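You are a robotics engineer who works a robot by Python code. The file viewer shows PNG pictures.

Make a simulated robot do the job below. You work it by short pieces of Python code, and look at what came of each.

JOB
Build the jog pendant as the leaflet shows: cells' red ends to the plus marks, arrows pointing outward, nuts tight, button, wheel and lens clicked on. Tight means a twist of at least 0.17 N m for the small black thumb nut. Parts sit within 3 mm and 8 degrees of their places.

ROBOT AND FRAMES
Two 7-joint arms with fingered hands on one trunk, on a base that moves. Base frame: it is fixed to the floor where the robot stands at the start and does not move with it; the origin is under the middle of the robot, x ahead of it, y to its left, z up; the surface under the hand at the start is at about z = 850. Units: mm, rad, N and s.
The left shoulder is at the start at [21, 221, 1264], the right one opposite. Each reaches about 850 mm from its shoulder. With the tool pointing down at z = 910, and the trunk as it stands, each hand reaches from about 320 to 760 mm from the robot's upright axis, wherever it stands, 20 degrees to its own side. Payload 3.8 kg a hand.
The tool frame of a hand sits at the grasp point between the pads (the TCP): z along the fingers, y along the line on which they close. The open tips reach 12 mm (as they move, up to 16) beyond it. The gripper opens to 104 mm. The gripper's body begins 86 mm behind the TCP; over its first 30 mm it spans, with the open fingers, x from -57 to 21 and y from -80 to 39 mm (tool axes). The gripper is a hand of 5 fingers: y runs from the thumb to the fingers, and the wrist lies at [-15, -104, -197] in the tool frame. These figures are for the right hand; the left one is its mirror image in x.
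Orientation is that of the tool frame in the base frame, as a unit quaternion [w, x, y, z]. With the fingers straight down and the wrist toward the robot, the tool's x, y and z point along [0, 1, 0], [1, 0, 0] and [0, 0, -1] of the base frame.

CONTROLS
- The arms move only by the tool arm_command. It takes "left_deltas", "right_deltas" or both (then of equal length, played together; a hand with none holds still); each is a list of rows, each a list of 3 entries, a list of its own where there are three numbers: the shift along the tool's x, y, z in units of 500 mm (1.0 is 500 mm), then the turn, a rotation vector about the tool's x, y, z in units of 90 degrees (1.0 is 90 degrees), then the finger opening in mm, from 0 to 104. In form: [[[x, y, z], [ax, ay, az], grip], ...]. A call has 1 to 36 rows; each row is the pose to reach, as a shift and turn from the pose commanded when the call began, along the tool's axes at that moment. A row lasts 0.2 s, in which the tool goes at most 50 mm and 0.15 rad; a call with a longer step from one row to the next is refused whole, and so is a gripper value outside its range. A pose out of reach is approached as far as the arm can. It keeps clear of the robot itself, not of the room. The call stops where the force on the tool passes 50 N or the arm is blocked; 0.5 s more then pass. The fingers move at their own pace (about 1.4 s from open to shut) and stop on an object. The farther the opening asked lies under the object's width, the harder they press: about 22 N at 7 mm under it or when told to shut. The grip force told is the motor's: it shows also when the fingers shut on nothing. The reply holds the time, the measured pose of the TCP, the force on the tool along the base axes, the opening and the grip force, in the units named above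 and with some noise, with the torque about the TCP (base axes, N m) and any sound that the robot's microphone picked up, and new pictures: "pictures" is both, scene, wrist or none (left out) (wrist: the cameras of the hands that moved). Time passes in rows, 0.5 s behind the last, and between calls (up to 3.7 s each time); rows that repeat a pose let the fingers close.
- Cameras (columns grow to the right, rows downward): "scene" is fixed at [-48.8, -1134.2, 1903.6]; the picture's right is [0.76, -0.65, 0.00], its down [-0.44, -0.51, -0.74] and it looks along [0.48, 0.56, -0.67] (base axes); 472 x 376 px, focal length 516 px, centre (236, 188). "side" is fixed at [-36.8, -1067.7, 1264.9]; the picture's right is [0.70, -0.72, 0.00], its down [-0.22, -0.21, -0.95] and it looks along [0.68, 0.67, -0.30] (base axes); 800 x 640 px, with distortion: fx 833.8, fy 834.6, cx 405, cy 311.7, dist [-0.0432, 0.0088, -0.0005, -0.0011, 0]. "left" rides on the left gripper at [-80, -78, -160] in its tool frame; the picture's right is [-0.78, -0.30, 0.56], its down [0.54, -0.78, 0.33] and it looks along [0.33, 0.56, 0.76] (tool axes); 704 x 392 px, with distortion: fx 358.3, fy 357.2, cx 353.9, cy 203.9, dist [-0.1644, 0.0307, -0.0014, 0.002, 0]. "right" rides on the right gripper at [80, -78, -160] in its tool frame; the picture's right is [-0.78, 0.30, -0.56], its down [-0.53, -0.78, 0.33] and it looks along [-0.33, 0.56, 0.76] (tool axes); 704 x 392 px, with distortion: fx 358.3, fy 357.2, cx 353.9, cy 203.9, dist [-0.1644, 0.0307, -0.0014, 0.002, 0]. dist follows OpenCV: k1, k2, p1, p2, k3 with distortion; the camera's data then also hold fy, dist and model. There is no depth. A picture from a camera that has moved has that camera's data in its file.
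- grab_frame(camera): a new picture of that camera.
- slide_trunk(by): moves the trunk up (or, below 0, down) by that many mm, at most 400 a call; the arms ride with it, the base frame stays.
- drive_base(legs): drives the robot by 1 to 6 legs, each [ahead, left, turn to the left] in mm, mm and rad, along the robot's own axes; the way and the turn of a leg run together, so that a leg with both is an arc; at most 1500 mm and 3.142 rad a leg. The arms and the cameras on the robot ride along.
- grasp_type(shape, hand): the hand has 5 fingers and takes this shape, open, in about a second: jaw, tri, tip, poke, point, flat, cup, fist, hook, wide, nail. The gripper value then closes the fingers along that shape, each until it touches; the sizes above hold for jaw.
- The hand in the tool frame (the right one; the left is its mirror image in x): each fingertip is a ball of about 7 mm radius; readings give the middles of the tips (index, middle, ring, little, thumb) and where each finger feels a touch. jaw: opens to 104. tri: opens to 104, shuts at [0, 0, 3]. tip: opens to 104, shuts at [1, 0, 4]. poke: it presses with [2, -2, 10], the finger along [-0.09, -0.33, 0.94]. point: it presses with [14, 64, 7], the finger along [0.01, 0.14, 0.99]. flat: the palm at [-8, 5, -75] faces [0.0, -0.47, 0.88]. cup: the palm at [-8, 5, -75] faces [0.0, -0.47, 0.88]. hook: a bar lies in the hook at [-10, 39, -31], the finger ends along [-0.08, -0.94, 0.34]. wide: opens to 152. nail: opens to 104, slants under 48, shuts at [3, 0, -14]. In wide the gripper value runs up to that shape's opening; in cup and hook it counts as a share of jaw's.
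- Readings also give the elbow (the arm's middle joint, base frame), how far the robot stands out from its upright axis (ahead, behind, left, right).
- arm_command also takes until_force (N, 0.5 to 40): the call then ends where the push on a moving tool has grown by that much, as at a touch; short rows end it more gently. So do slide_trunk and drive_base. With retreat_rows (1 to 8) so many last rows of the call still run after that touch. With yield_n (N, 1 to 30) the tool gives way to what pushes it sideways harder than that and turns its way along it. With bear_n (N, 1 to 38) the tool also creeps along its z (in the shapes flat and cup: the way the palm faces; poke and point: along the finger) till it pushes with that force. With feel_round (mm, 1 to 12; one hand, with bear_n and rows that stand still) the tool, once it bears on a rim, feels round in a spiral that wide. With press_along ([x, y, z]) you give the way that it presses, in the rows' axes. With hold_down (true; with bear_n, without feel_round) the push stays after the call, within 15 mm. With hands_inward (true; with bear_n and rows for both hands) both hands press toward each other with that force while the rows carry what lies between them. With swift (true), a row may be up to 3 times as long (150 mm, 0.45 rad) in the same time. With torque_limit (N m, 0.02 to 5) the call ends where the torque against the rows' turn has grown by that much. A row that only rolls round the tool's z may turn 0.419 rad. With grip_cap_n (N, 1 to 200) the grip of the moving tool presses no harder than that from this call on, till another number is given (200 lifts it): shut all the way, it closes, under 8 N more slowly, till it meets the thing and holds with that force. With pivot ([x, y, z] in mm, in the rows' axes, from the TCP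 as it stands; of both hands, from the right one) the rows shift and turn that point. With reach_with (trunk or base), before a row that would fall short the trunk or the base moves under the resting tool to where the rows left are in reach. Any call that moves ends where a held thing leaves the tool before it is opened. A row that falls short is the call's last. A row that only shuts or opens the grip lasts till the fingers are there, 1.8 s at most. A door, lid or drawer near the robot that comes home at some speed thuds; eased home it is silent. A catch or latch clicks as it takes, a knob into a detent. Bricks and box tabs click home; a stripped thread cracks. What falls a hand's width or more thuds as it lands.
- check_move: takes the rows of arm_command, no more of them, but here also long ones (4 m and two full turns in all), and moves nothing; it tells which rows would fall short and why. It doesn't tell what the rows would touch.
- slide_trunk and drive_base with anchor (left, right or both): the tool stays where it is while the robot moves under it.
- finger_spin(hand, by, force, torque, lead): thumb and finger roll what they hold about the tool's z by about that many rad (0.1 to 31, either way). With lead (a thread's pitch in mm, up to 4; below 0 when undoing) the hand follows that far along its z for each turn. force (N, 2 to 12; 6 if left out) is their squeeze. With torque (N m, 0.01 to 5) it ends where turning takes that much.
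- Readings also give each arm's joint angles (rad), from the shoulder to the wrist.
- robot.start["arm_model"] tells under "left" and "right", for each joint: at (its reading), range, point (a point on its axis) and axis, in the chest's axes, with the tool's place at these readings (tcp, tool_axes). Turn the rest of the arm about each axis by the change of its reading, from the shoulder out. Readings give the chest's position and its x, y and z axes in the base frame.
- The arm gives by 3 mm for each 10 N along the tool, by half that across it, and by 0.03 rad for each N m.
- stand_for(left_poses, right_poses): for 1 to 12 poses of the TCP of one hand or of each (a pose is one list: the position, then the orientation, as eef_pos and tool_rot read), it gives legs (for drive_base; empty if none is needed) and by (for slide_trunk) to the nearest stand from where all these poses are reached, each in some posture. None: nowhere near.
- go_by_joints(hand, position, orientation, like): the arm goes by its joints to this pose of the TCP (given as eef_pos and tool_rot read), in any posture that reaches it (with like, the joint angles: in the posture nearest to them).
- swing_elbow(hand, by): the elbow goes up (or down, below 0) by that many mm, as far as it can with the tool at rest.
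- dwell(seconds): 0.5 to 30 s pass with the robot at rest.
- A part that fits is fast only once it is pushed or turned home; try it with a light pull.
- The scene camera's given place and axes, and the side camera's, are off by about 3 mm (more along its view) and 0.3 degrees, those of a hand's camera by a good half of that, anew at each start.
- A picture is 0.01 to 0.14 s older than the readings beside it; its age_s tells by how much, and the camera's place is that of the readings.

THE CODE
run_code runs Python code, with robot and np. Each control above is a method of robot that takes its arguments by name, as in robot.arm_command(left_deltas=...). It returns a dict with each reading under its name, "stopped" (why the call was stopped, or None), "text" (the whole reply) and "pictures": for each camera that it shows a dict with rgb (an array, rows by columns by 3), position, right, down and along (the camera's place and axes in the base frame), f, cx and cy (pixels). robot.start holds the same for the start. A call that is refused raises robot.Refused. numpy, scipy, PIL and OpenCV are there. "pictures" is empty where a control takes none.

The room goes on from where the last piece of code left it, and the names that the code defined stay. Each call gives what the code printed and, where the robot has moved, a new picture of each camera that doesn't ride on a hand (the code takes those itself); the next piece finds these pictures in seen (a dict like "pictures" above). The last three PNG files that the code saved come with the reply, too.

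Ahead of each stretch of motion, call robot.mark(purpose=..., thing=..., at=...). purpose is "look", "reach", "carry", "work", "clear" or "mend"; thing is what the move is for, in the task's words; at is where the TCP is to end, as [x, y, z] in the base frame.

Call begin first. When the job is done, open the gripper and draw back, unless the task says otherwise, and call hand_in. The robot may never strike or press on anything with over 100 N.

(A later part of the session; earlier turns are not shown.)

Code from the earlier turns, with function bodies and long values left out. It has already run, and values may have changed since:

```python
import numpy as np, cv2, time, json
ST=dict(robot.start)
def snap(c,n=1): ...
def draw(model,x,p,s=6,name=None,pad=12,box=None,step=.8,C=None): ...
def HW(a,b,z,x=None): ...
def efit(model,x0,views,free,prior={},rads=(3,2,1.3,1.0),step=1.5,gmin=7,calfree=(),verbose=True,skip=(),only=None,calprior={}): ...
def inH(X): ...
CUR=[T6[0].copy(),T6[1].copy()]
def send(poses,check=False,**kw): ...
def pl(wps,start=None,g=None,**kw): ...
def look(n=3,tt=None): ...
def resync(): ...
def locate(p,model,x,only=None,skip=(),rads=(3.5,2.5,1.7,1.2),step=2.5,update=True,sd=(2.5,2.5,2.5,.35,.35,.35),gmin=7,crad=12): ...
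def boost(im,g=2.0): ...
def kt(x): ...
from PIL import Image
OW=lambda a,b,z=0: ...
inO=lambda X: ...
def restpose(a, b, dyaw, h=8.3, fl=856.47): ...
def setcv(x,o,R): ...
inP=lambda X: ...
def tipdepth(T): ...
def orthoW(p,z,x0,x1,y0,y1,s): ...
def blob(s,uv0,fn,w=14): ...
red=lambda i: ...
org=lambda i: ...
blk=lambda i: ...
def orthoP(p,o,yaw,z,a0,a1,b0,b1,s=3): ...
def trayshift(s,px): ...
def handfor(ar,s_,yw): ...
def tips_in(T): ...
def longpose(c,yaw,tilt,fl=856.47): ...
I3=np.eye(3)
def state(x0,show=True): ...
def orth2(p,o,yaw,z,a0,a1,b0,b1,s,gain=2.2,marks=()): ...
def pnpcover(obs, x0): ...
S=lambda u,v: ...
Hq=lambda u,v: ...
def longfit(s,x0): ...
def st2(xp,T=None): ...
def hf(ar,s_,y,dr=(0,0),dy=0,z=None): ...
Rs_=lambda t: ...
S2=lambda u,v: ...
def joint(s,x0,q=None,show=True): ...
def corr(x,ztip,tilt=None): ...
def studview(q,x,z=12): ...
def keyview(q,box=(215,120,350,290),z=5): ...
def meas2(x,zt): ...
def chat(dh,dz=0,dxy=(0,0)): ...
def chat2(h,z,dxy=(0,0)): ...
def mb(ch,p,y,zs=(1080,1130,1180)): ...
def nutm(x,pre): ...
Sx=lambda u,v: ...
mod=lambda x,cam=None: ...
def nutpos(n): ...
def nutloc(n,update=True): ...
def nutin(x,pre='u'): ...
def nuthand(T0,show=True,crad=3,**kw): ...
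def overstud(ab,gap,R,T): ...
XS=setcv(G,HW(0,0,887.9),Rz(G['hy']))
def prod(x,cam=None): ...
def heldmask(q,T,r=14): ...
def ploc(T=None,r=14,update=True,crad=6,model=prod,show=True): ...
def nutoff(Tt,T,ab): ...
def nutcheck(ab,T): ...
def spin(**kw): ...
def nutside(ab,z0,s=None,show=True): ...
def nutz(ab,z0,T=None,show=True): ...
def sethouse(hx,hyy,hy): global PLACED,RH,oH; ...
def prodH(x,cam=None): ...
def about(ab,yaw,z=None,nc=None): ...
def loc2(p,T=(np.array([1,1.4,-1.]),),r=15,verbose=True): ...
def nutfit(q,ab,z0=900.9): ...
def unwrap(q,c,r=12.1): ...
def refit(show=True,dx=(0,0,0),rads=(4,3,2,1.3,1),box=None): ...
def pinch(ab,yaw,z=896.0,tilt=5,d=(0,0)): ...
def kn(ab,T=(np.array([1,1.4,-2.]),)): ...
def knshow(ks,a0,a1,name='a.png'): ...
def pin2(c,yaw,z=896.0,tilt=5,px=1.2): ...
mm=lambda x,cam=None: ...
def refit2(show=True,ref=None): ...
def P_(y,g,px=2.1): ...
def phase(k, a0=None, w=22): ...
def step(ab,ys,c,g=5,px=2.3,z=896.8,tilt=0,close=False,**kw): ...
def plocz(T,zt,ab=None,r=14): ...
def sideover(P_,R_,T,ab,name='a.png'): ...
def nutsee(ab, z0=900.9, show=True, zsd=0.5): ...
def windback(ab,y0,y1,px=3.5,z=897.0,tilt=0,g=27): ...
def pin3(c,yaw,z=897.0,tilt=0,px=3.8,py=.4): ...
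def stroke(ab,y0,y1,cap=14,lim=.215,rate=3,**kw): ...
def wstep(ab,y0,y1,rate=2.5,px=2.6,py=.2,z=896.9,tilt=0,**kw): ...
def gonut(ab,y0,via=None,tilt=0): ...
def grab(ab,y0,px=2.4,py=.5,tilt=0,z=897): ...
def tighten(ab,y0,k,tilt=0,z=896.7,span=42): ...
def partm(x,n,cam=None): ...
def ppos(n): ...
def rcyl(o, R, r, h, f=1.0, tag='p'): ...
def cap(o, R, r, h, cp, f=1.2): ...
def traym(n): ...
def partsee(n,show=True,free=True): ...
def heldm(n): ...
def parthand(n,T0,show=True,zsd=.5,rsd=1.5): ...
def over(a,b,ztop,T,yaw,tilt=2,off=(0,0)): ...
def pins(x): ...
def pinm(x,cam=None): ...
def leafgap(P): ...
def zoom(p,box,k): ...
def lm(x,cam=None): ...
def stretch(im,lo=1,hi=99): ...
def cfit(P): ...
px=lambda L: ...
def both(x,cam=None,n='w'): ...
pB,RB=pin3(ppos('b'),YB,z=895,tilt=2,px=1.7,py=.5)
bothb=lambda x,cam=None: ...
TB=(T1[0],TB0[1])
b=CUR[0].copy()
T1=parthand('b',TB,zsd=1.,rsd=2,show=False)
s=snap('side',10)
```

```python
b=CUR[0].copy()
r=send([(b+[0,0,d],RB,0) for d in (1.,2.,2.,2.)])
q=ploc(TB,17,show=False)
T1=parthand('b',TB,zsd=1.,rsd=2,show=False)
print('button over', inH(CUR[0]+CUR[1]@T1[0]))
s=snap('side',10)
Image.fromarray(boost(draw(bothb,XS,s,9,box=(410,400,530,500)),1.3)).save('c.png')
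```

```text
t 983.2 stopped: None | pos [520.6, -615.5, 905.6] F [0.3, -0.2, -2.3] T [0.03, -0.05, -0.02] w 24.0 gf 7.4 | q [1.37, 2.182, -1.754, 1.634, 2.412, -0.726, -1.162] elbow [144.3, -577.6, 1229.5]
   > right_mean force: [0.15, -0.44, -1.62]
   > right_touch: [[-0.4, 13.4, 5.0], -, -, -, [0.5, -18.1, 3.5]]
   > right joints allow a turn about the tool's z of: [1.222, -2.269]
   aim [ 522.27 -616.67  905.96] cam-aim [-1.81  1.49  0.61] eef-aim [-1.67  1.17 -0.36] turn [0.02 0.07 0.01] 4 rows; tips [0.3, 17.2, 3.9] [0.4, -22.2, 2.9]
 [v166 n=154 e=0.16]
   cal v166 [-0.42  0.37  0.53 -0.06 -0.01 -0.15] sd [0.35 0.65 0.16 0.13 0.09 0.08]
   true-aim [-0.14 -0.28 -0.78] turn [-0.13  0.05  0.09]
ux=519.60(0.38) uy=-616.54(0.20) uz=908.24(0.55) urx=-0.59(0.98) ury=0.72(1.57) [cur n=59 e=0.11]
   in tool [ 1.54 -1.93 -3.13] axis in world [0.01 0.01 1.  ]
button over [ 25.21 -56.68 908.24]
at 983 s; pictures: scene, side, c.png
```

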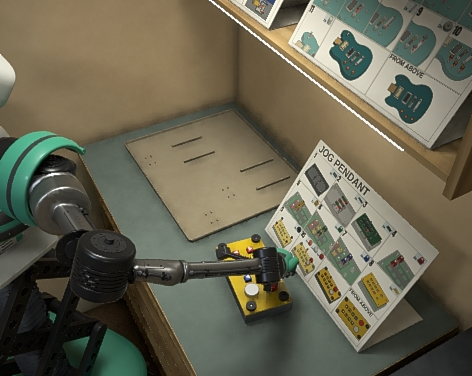

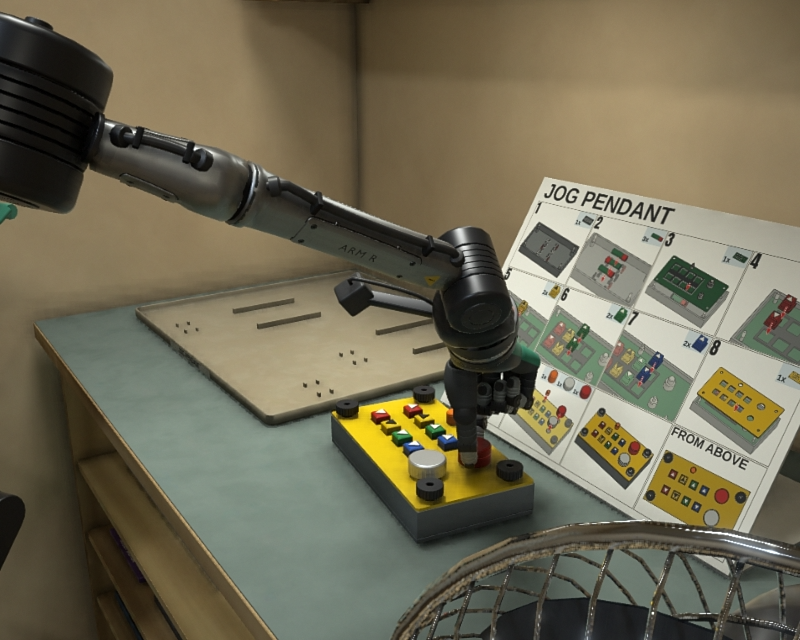

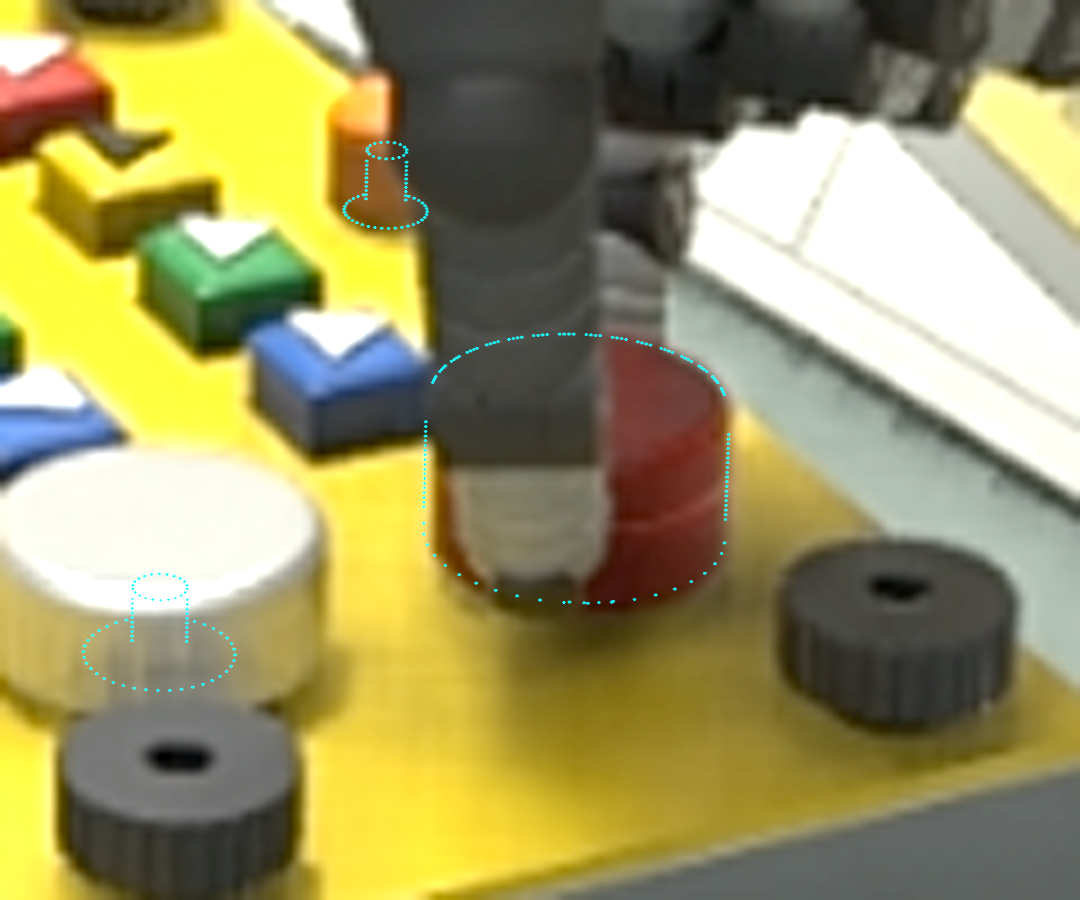

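```python
b=CUR[0].copy()
robot.mark(purpose='clear',thing='button',at=[float(v) for v in b+[-70,20,110]])
d=b-[0,0,2.2]
r=send([(b-[0,0,1.2],RB,0),(d,RB,0),(d,RB,43),(d+[0,0,9],RB,43),(d+[0,0,26],RB,43),(d+[-4,2,48],RB,47)])
q=ploc(None,show=False)
Image.fromarray(zoom(q,(100,0,460,392),2.5)).save('a.png')
s=snap('side',10)
Image.fromarray(zoom(s,(320,375,545,550),5)).save('b.png')
```

```text
t 986.0 stopped: None | pos [515.5, -613.5, 952.7] F [0.2, -0.2, -0.1] T [0.02, -0.03, 0.02] w 46.9 gf 0.1 | q [1.319, 2.25, -1.618, 1.684, 2.382, -0.803, -1.08] elbow [129.2, -574.0, 1249.0]
   > right joints allow a turn about the tool's z of: [1.047, -2.269]
   aim [ 518.12 -614.95  950.98] cam-aim [-2.38  0.66  1.  ] eef-aim [-2.62  1.45  1.72] turn [-0.08 -0.01 -0.06] 6 rows; tips [0.5, 29.7, 4.1] [0.3, -31.6, 3.2]
 [v167 n=201 e=0.17]
   cal v167 [ 0.21 -0.4  -0.58 -0.25  0.05 -0.3 ] sd [0.47 0.69 0.16 0.13 0.1  0.06]
   true-aim [-0.33 -0.67  0.71] turn [-0.37  0.1   0.06]
at 986 s; pictures: scene, side, a.png, b.png
```

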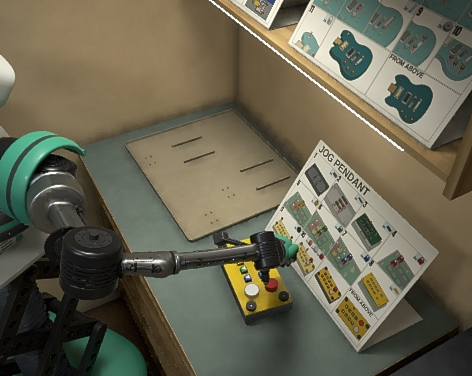

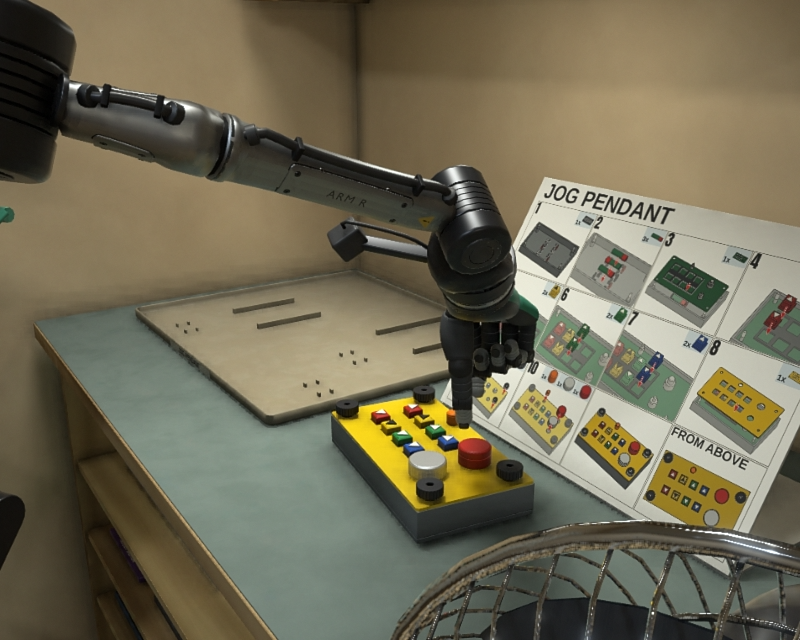

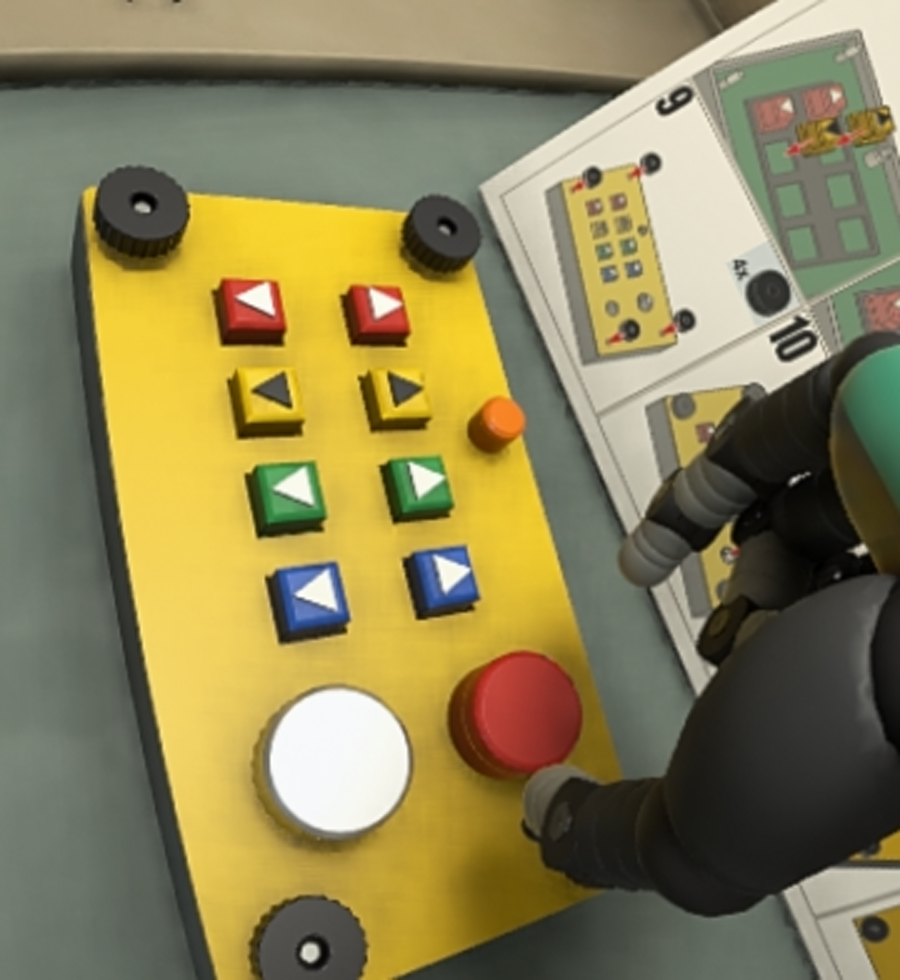

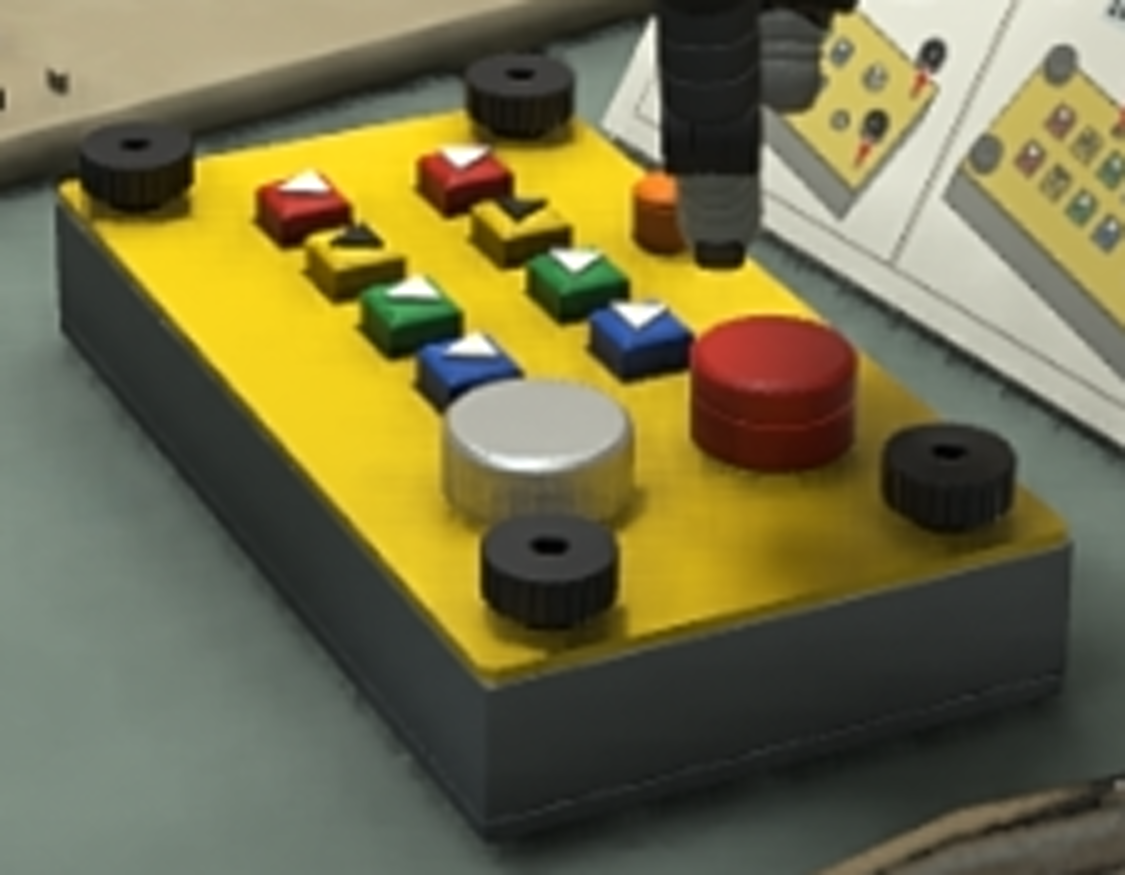

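```python
b=CUR[0].copy()
end=np.array([450.,-520.,1040.])
way=pl([(b+[-15,15,45],RB,70),(end,RB,90)],v=34,rnd=14)
print(leafgap(way))
robot.mark(purpose='clear',thing='jog pendant',at=[float(v) for v in end])
r=send(way+[way[-1]],check=True); resync()
s=snap('side',12); q=look(8)
def fin(x,cam=None):
    pr=[]
    for n,r_,h in(('L',6.5,12),('W',18,12),('B',16,16.2)):
        pr+=cap(HW(x['f'+n+'a'],x['f'+n+'b'],x['f'+n+'z']),I3,r_,h,cam['position'])
    return pr
q=locate(q,prod,XS,update=False,crad=8,step=2)
xf=dict(XS,fLa=47.,fLb=28.,fLz=901.,fWa=-24.,fWb=-57.,fWz=901.5,fBa=26.,fBb=-57.,fBz=906.3)
xf=efit(fin,xf,[s,q],['f'+n+k for n in 'LWB' for k in 'abz'],rads=(2,1.5,1),step=1,gmin=4)
Image.fromarray(draw(fin,xf,s,5,box=(320,375,545,550))).save('a.png')
Image.fromarray(zoom(q,(0,0,704,392),2)).save('b.png')
```

```text
[ 86. 111. 137. 162. 187. 196.]
t 987.9 stopped: None | pos [449.1, -516.4, 1041.4] F [0.1, -0.7, 0.4] T [-0.02, 0.05, -0.02] w 89.7 gf 0.0 | q [1.883, 2.562, -1.489, 2.185, 1.871, -1.246, -0.532] elbow [40.1, -540.5, 1147.9]
   > right joints allow a turn about the tool's z of: [0.0, -2.793]
   aim [ 450. -520. 1040.] cam-aim [-0.55  3.1   1.22] eef-aim [-0.9  3.6  1.4] turn [-0.15 -0.26 -0.22] 7 rows; tips [0.9, 52.1, 4.3] [-0.3, -52.6, 3.2]
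 [v168 n=145 e=0.16]
   cal v168 [ 1.52  0.13  0.32 -0.11 -0.04 -0.14] sd [1.37 1.36 0.74 0.2  0.19 0.11]
   true-aim [ 0.85 -1.24  0.48] turn [-0.14  0.09  0.05]
fLa=46.60(0.20) fLb=27.82(0.18) fLz=902.36(0.24) fWa=-24.24(0.33) fWb=-57.04(0.61) fWz=903.05(0.37) fBa=29.71(0.48) fBb=-50.20(0.79) fBz=903.07(0.47) [side n=262 e=0.16] [v168 n=86 e=0.20]
at 988 s; pictures: scene, side, a.png, b.png
```

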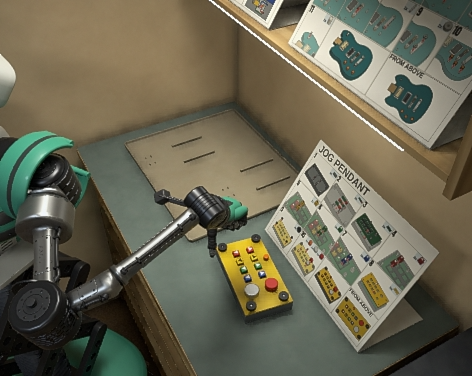

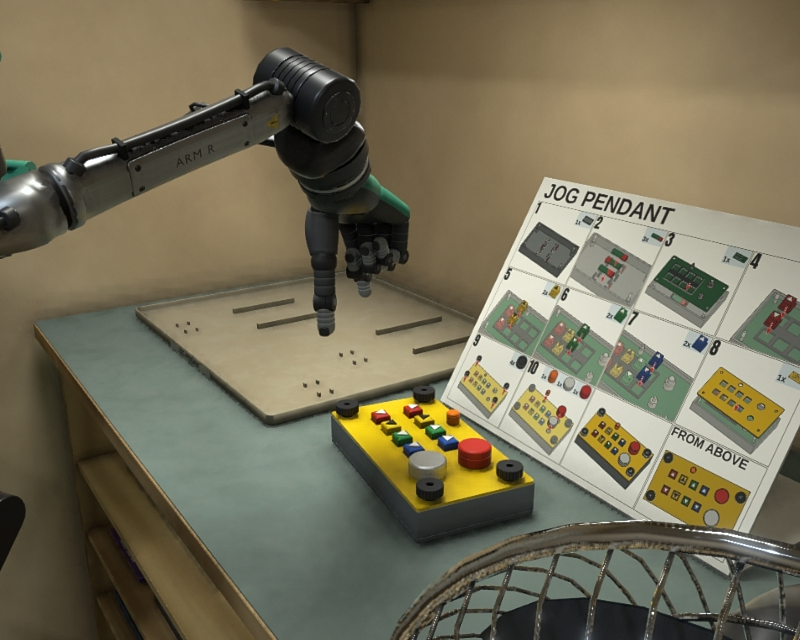

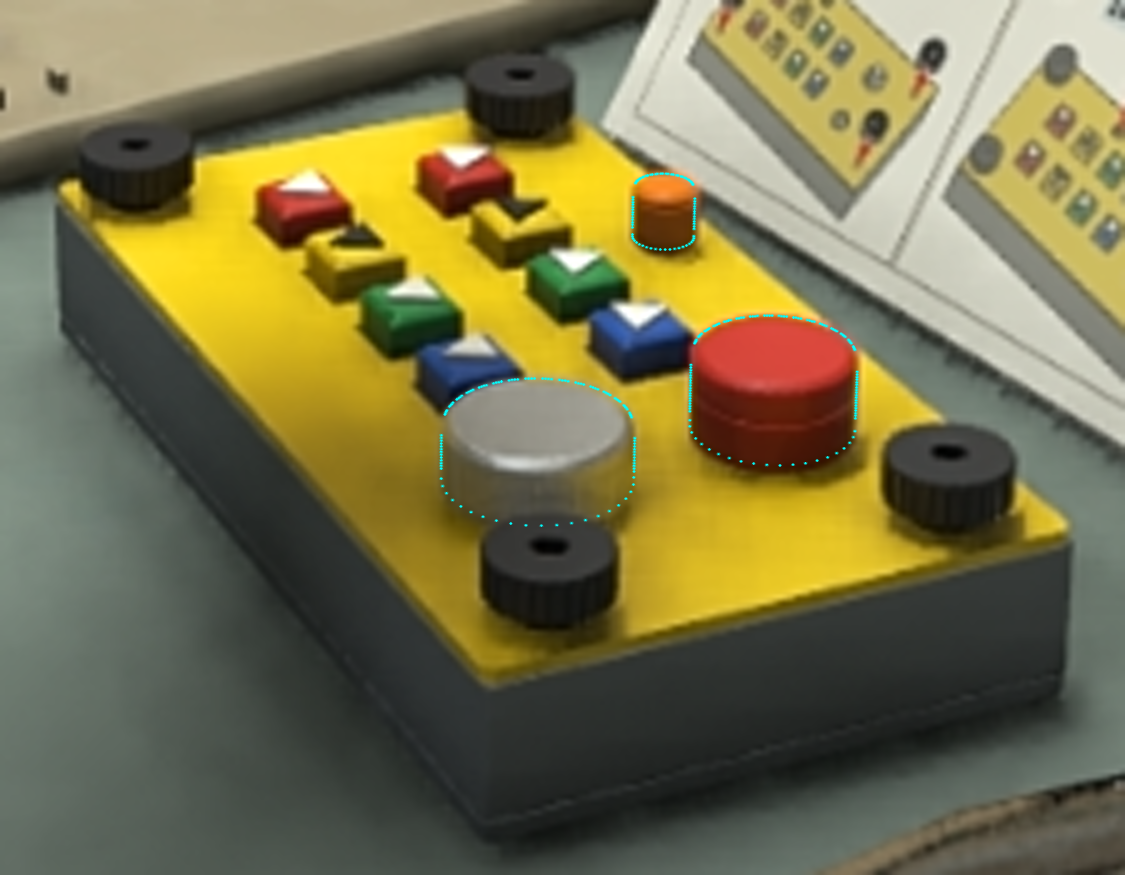

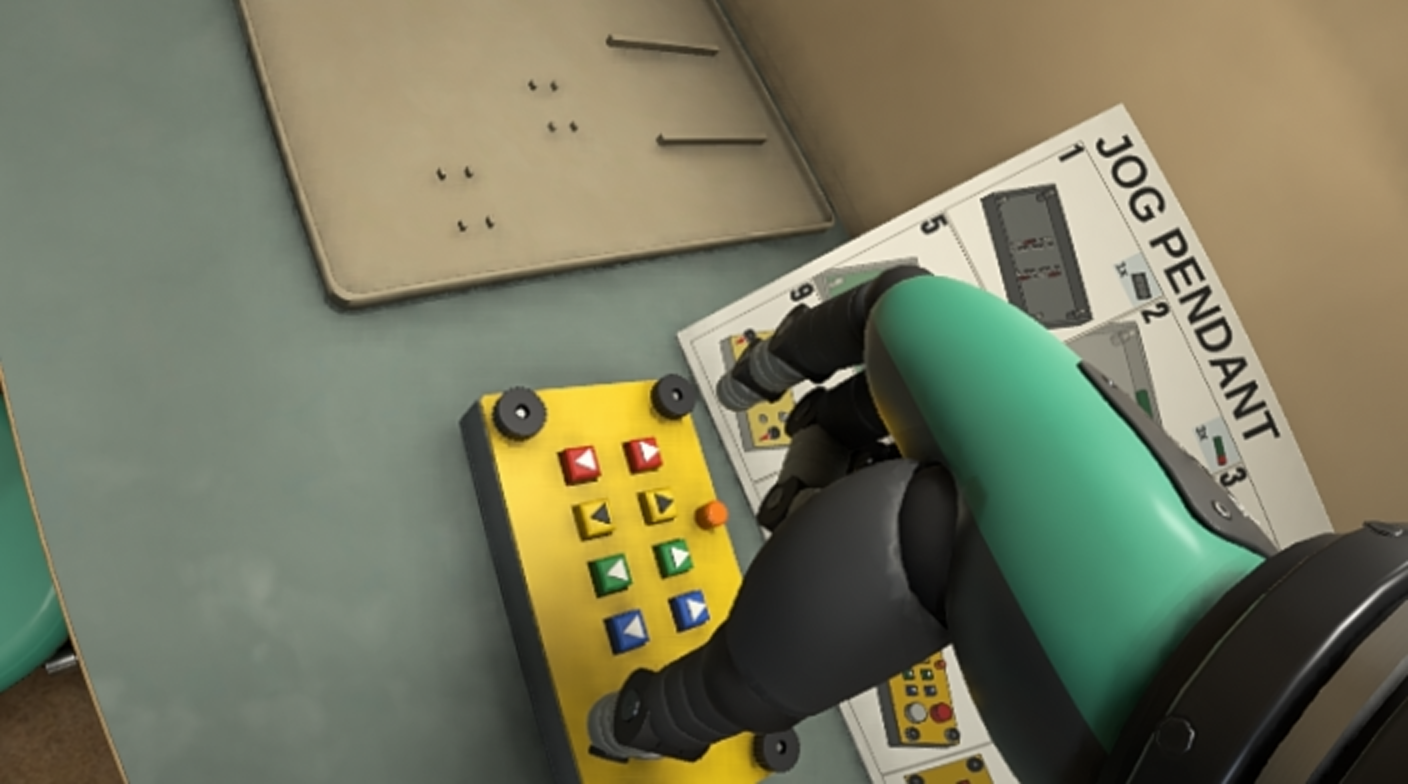

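```python
def bm(x,cam=None): return cap(HW(x['fBa'],-56.8,x['fBz']),I3,16,16.2,cam['position'])
xb_=efit(bm,dict(XS,fBa=26.,fBz=906.3),[s],['fBa','fBz'],rads=(2,1.5,1),step=1,gmin=4)
print('bottoms',xf['fLz']-12,xf['fWz']-12,xb_['fBz']-16.2)
print(ST['right_force'],ST['left_force'],ST['right_grip_width'],ST['left_grip_width'],ST['right_eef_pos'],ST['left_eef_pos'])
st=robot.start['pictures']
Image.fromarray(np.hstack([cv2.resize(st['scene']['rgb'],None,fx=1.6,fy=1.6),cv2.resize(snap('scene',4)['rgb'],None,fx=1.6,fy=1.6)])).save('a.png')
```

```text
fBa=25.91(0.15) fBz=906.76(0.15) [side n=99 e=0.22]
bottoms 890.3563710229922 891.0506191498648 890.564166008383
[0.1, -0.7, 0.4] [0.6, 0.9, -0.4] 89.7 15.4 [449.1, -516.4, 1041.4] [196.6, 158.8, 693.8]
at 988 s; pictures: a.png
```

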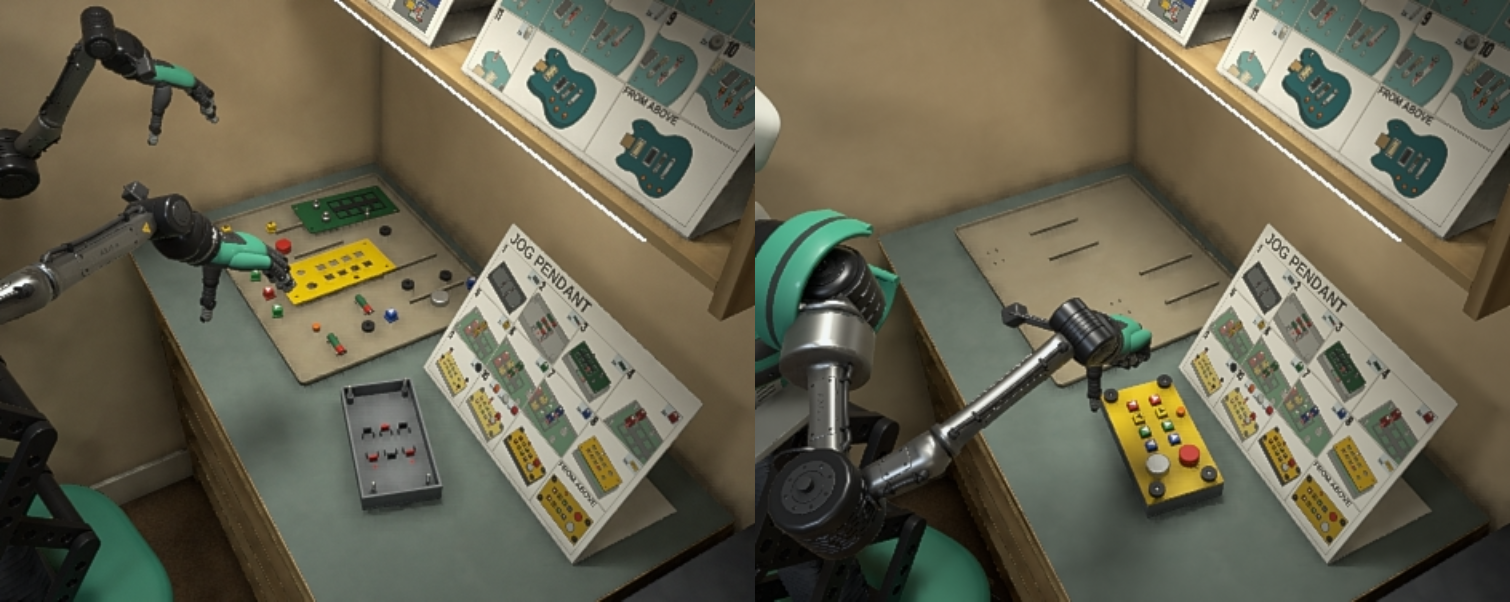

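Request:
hand_in()

```text
Handed in.
```

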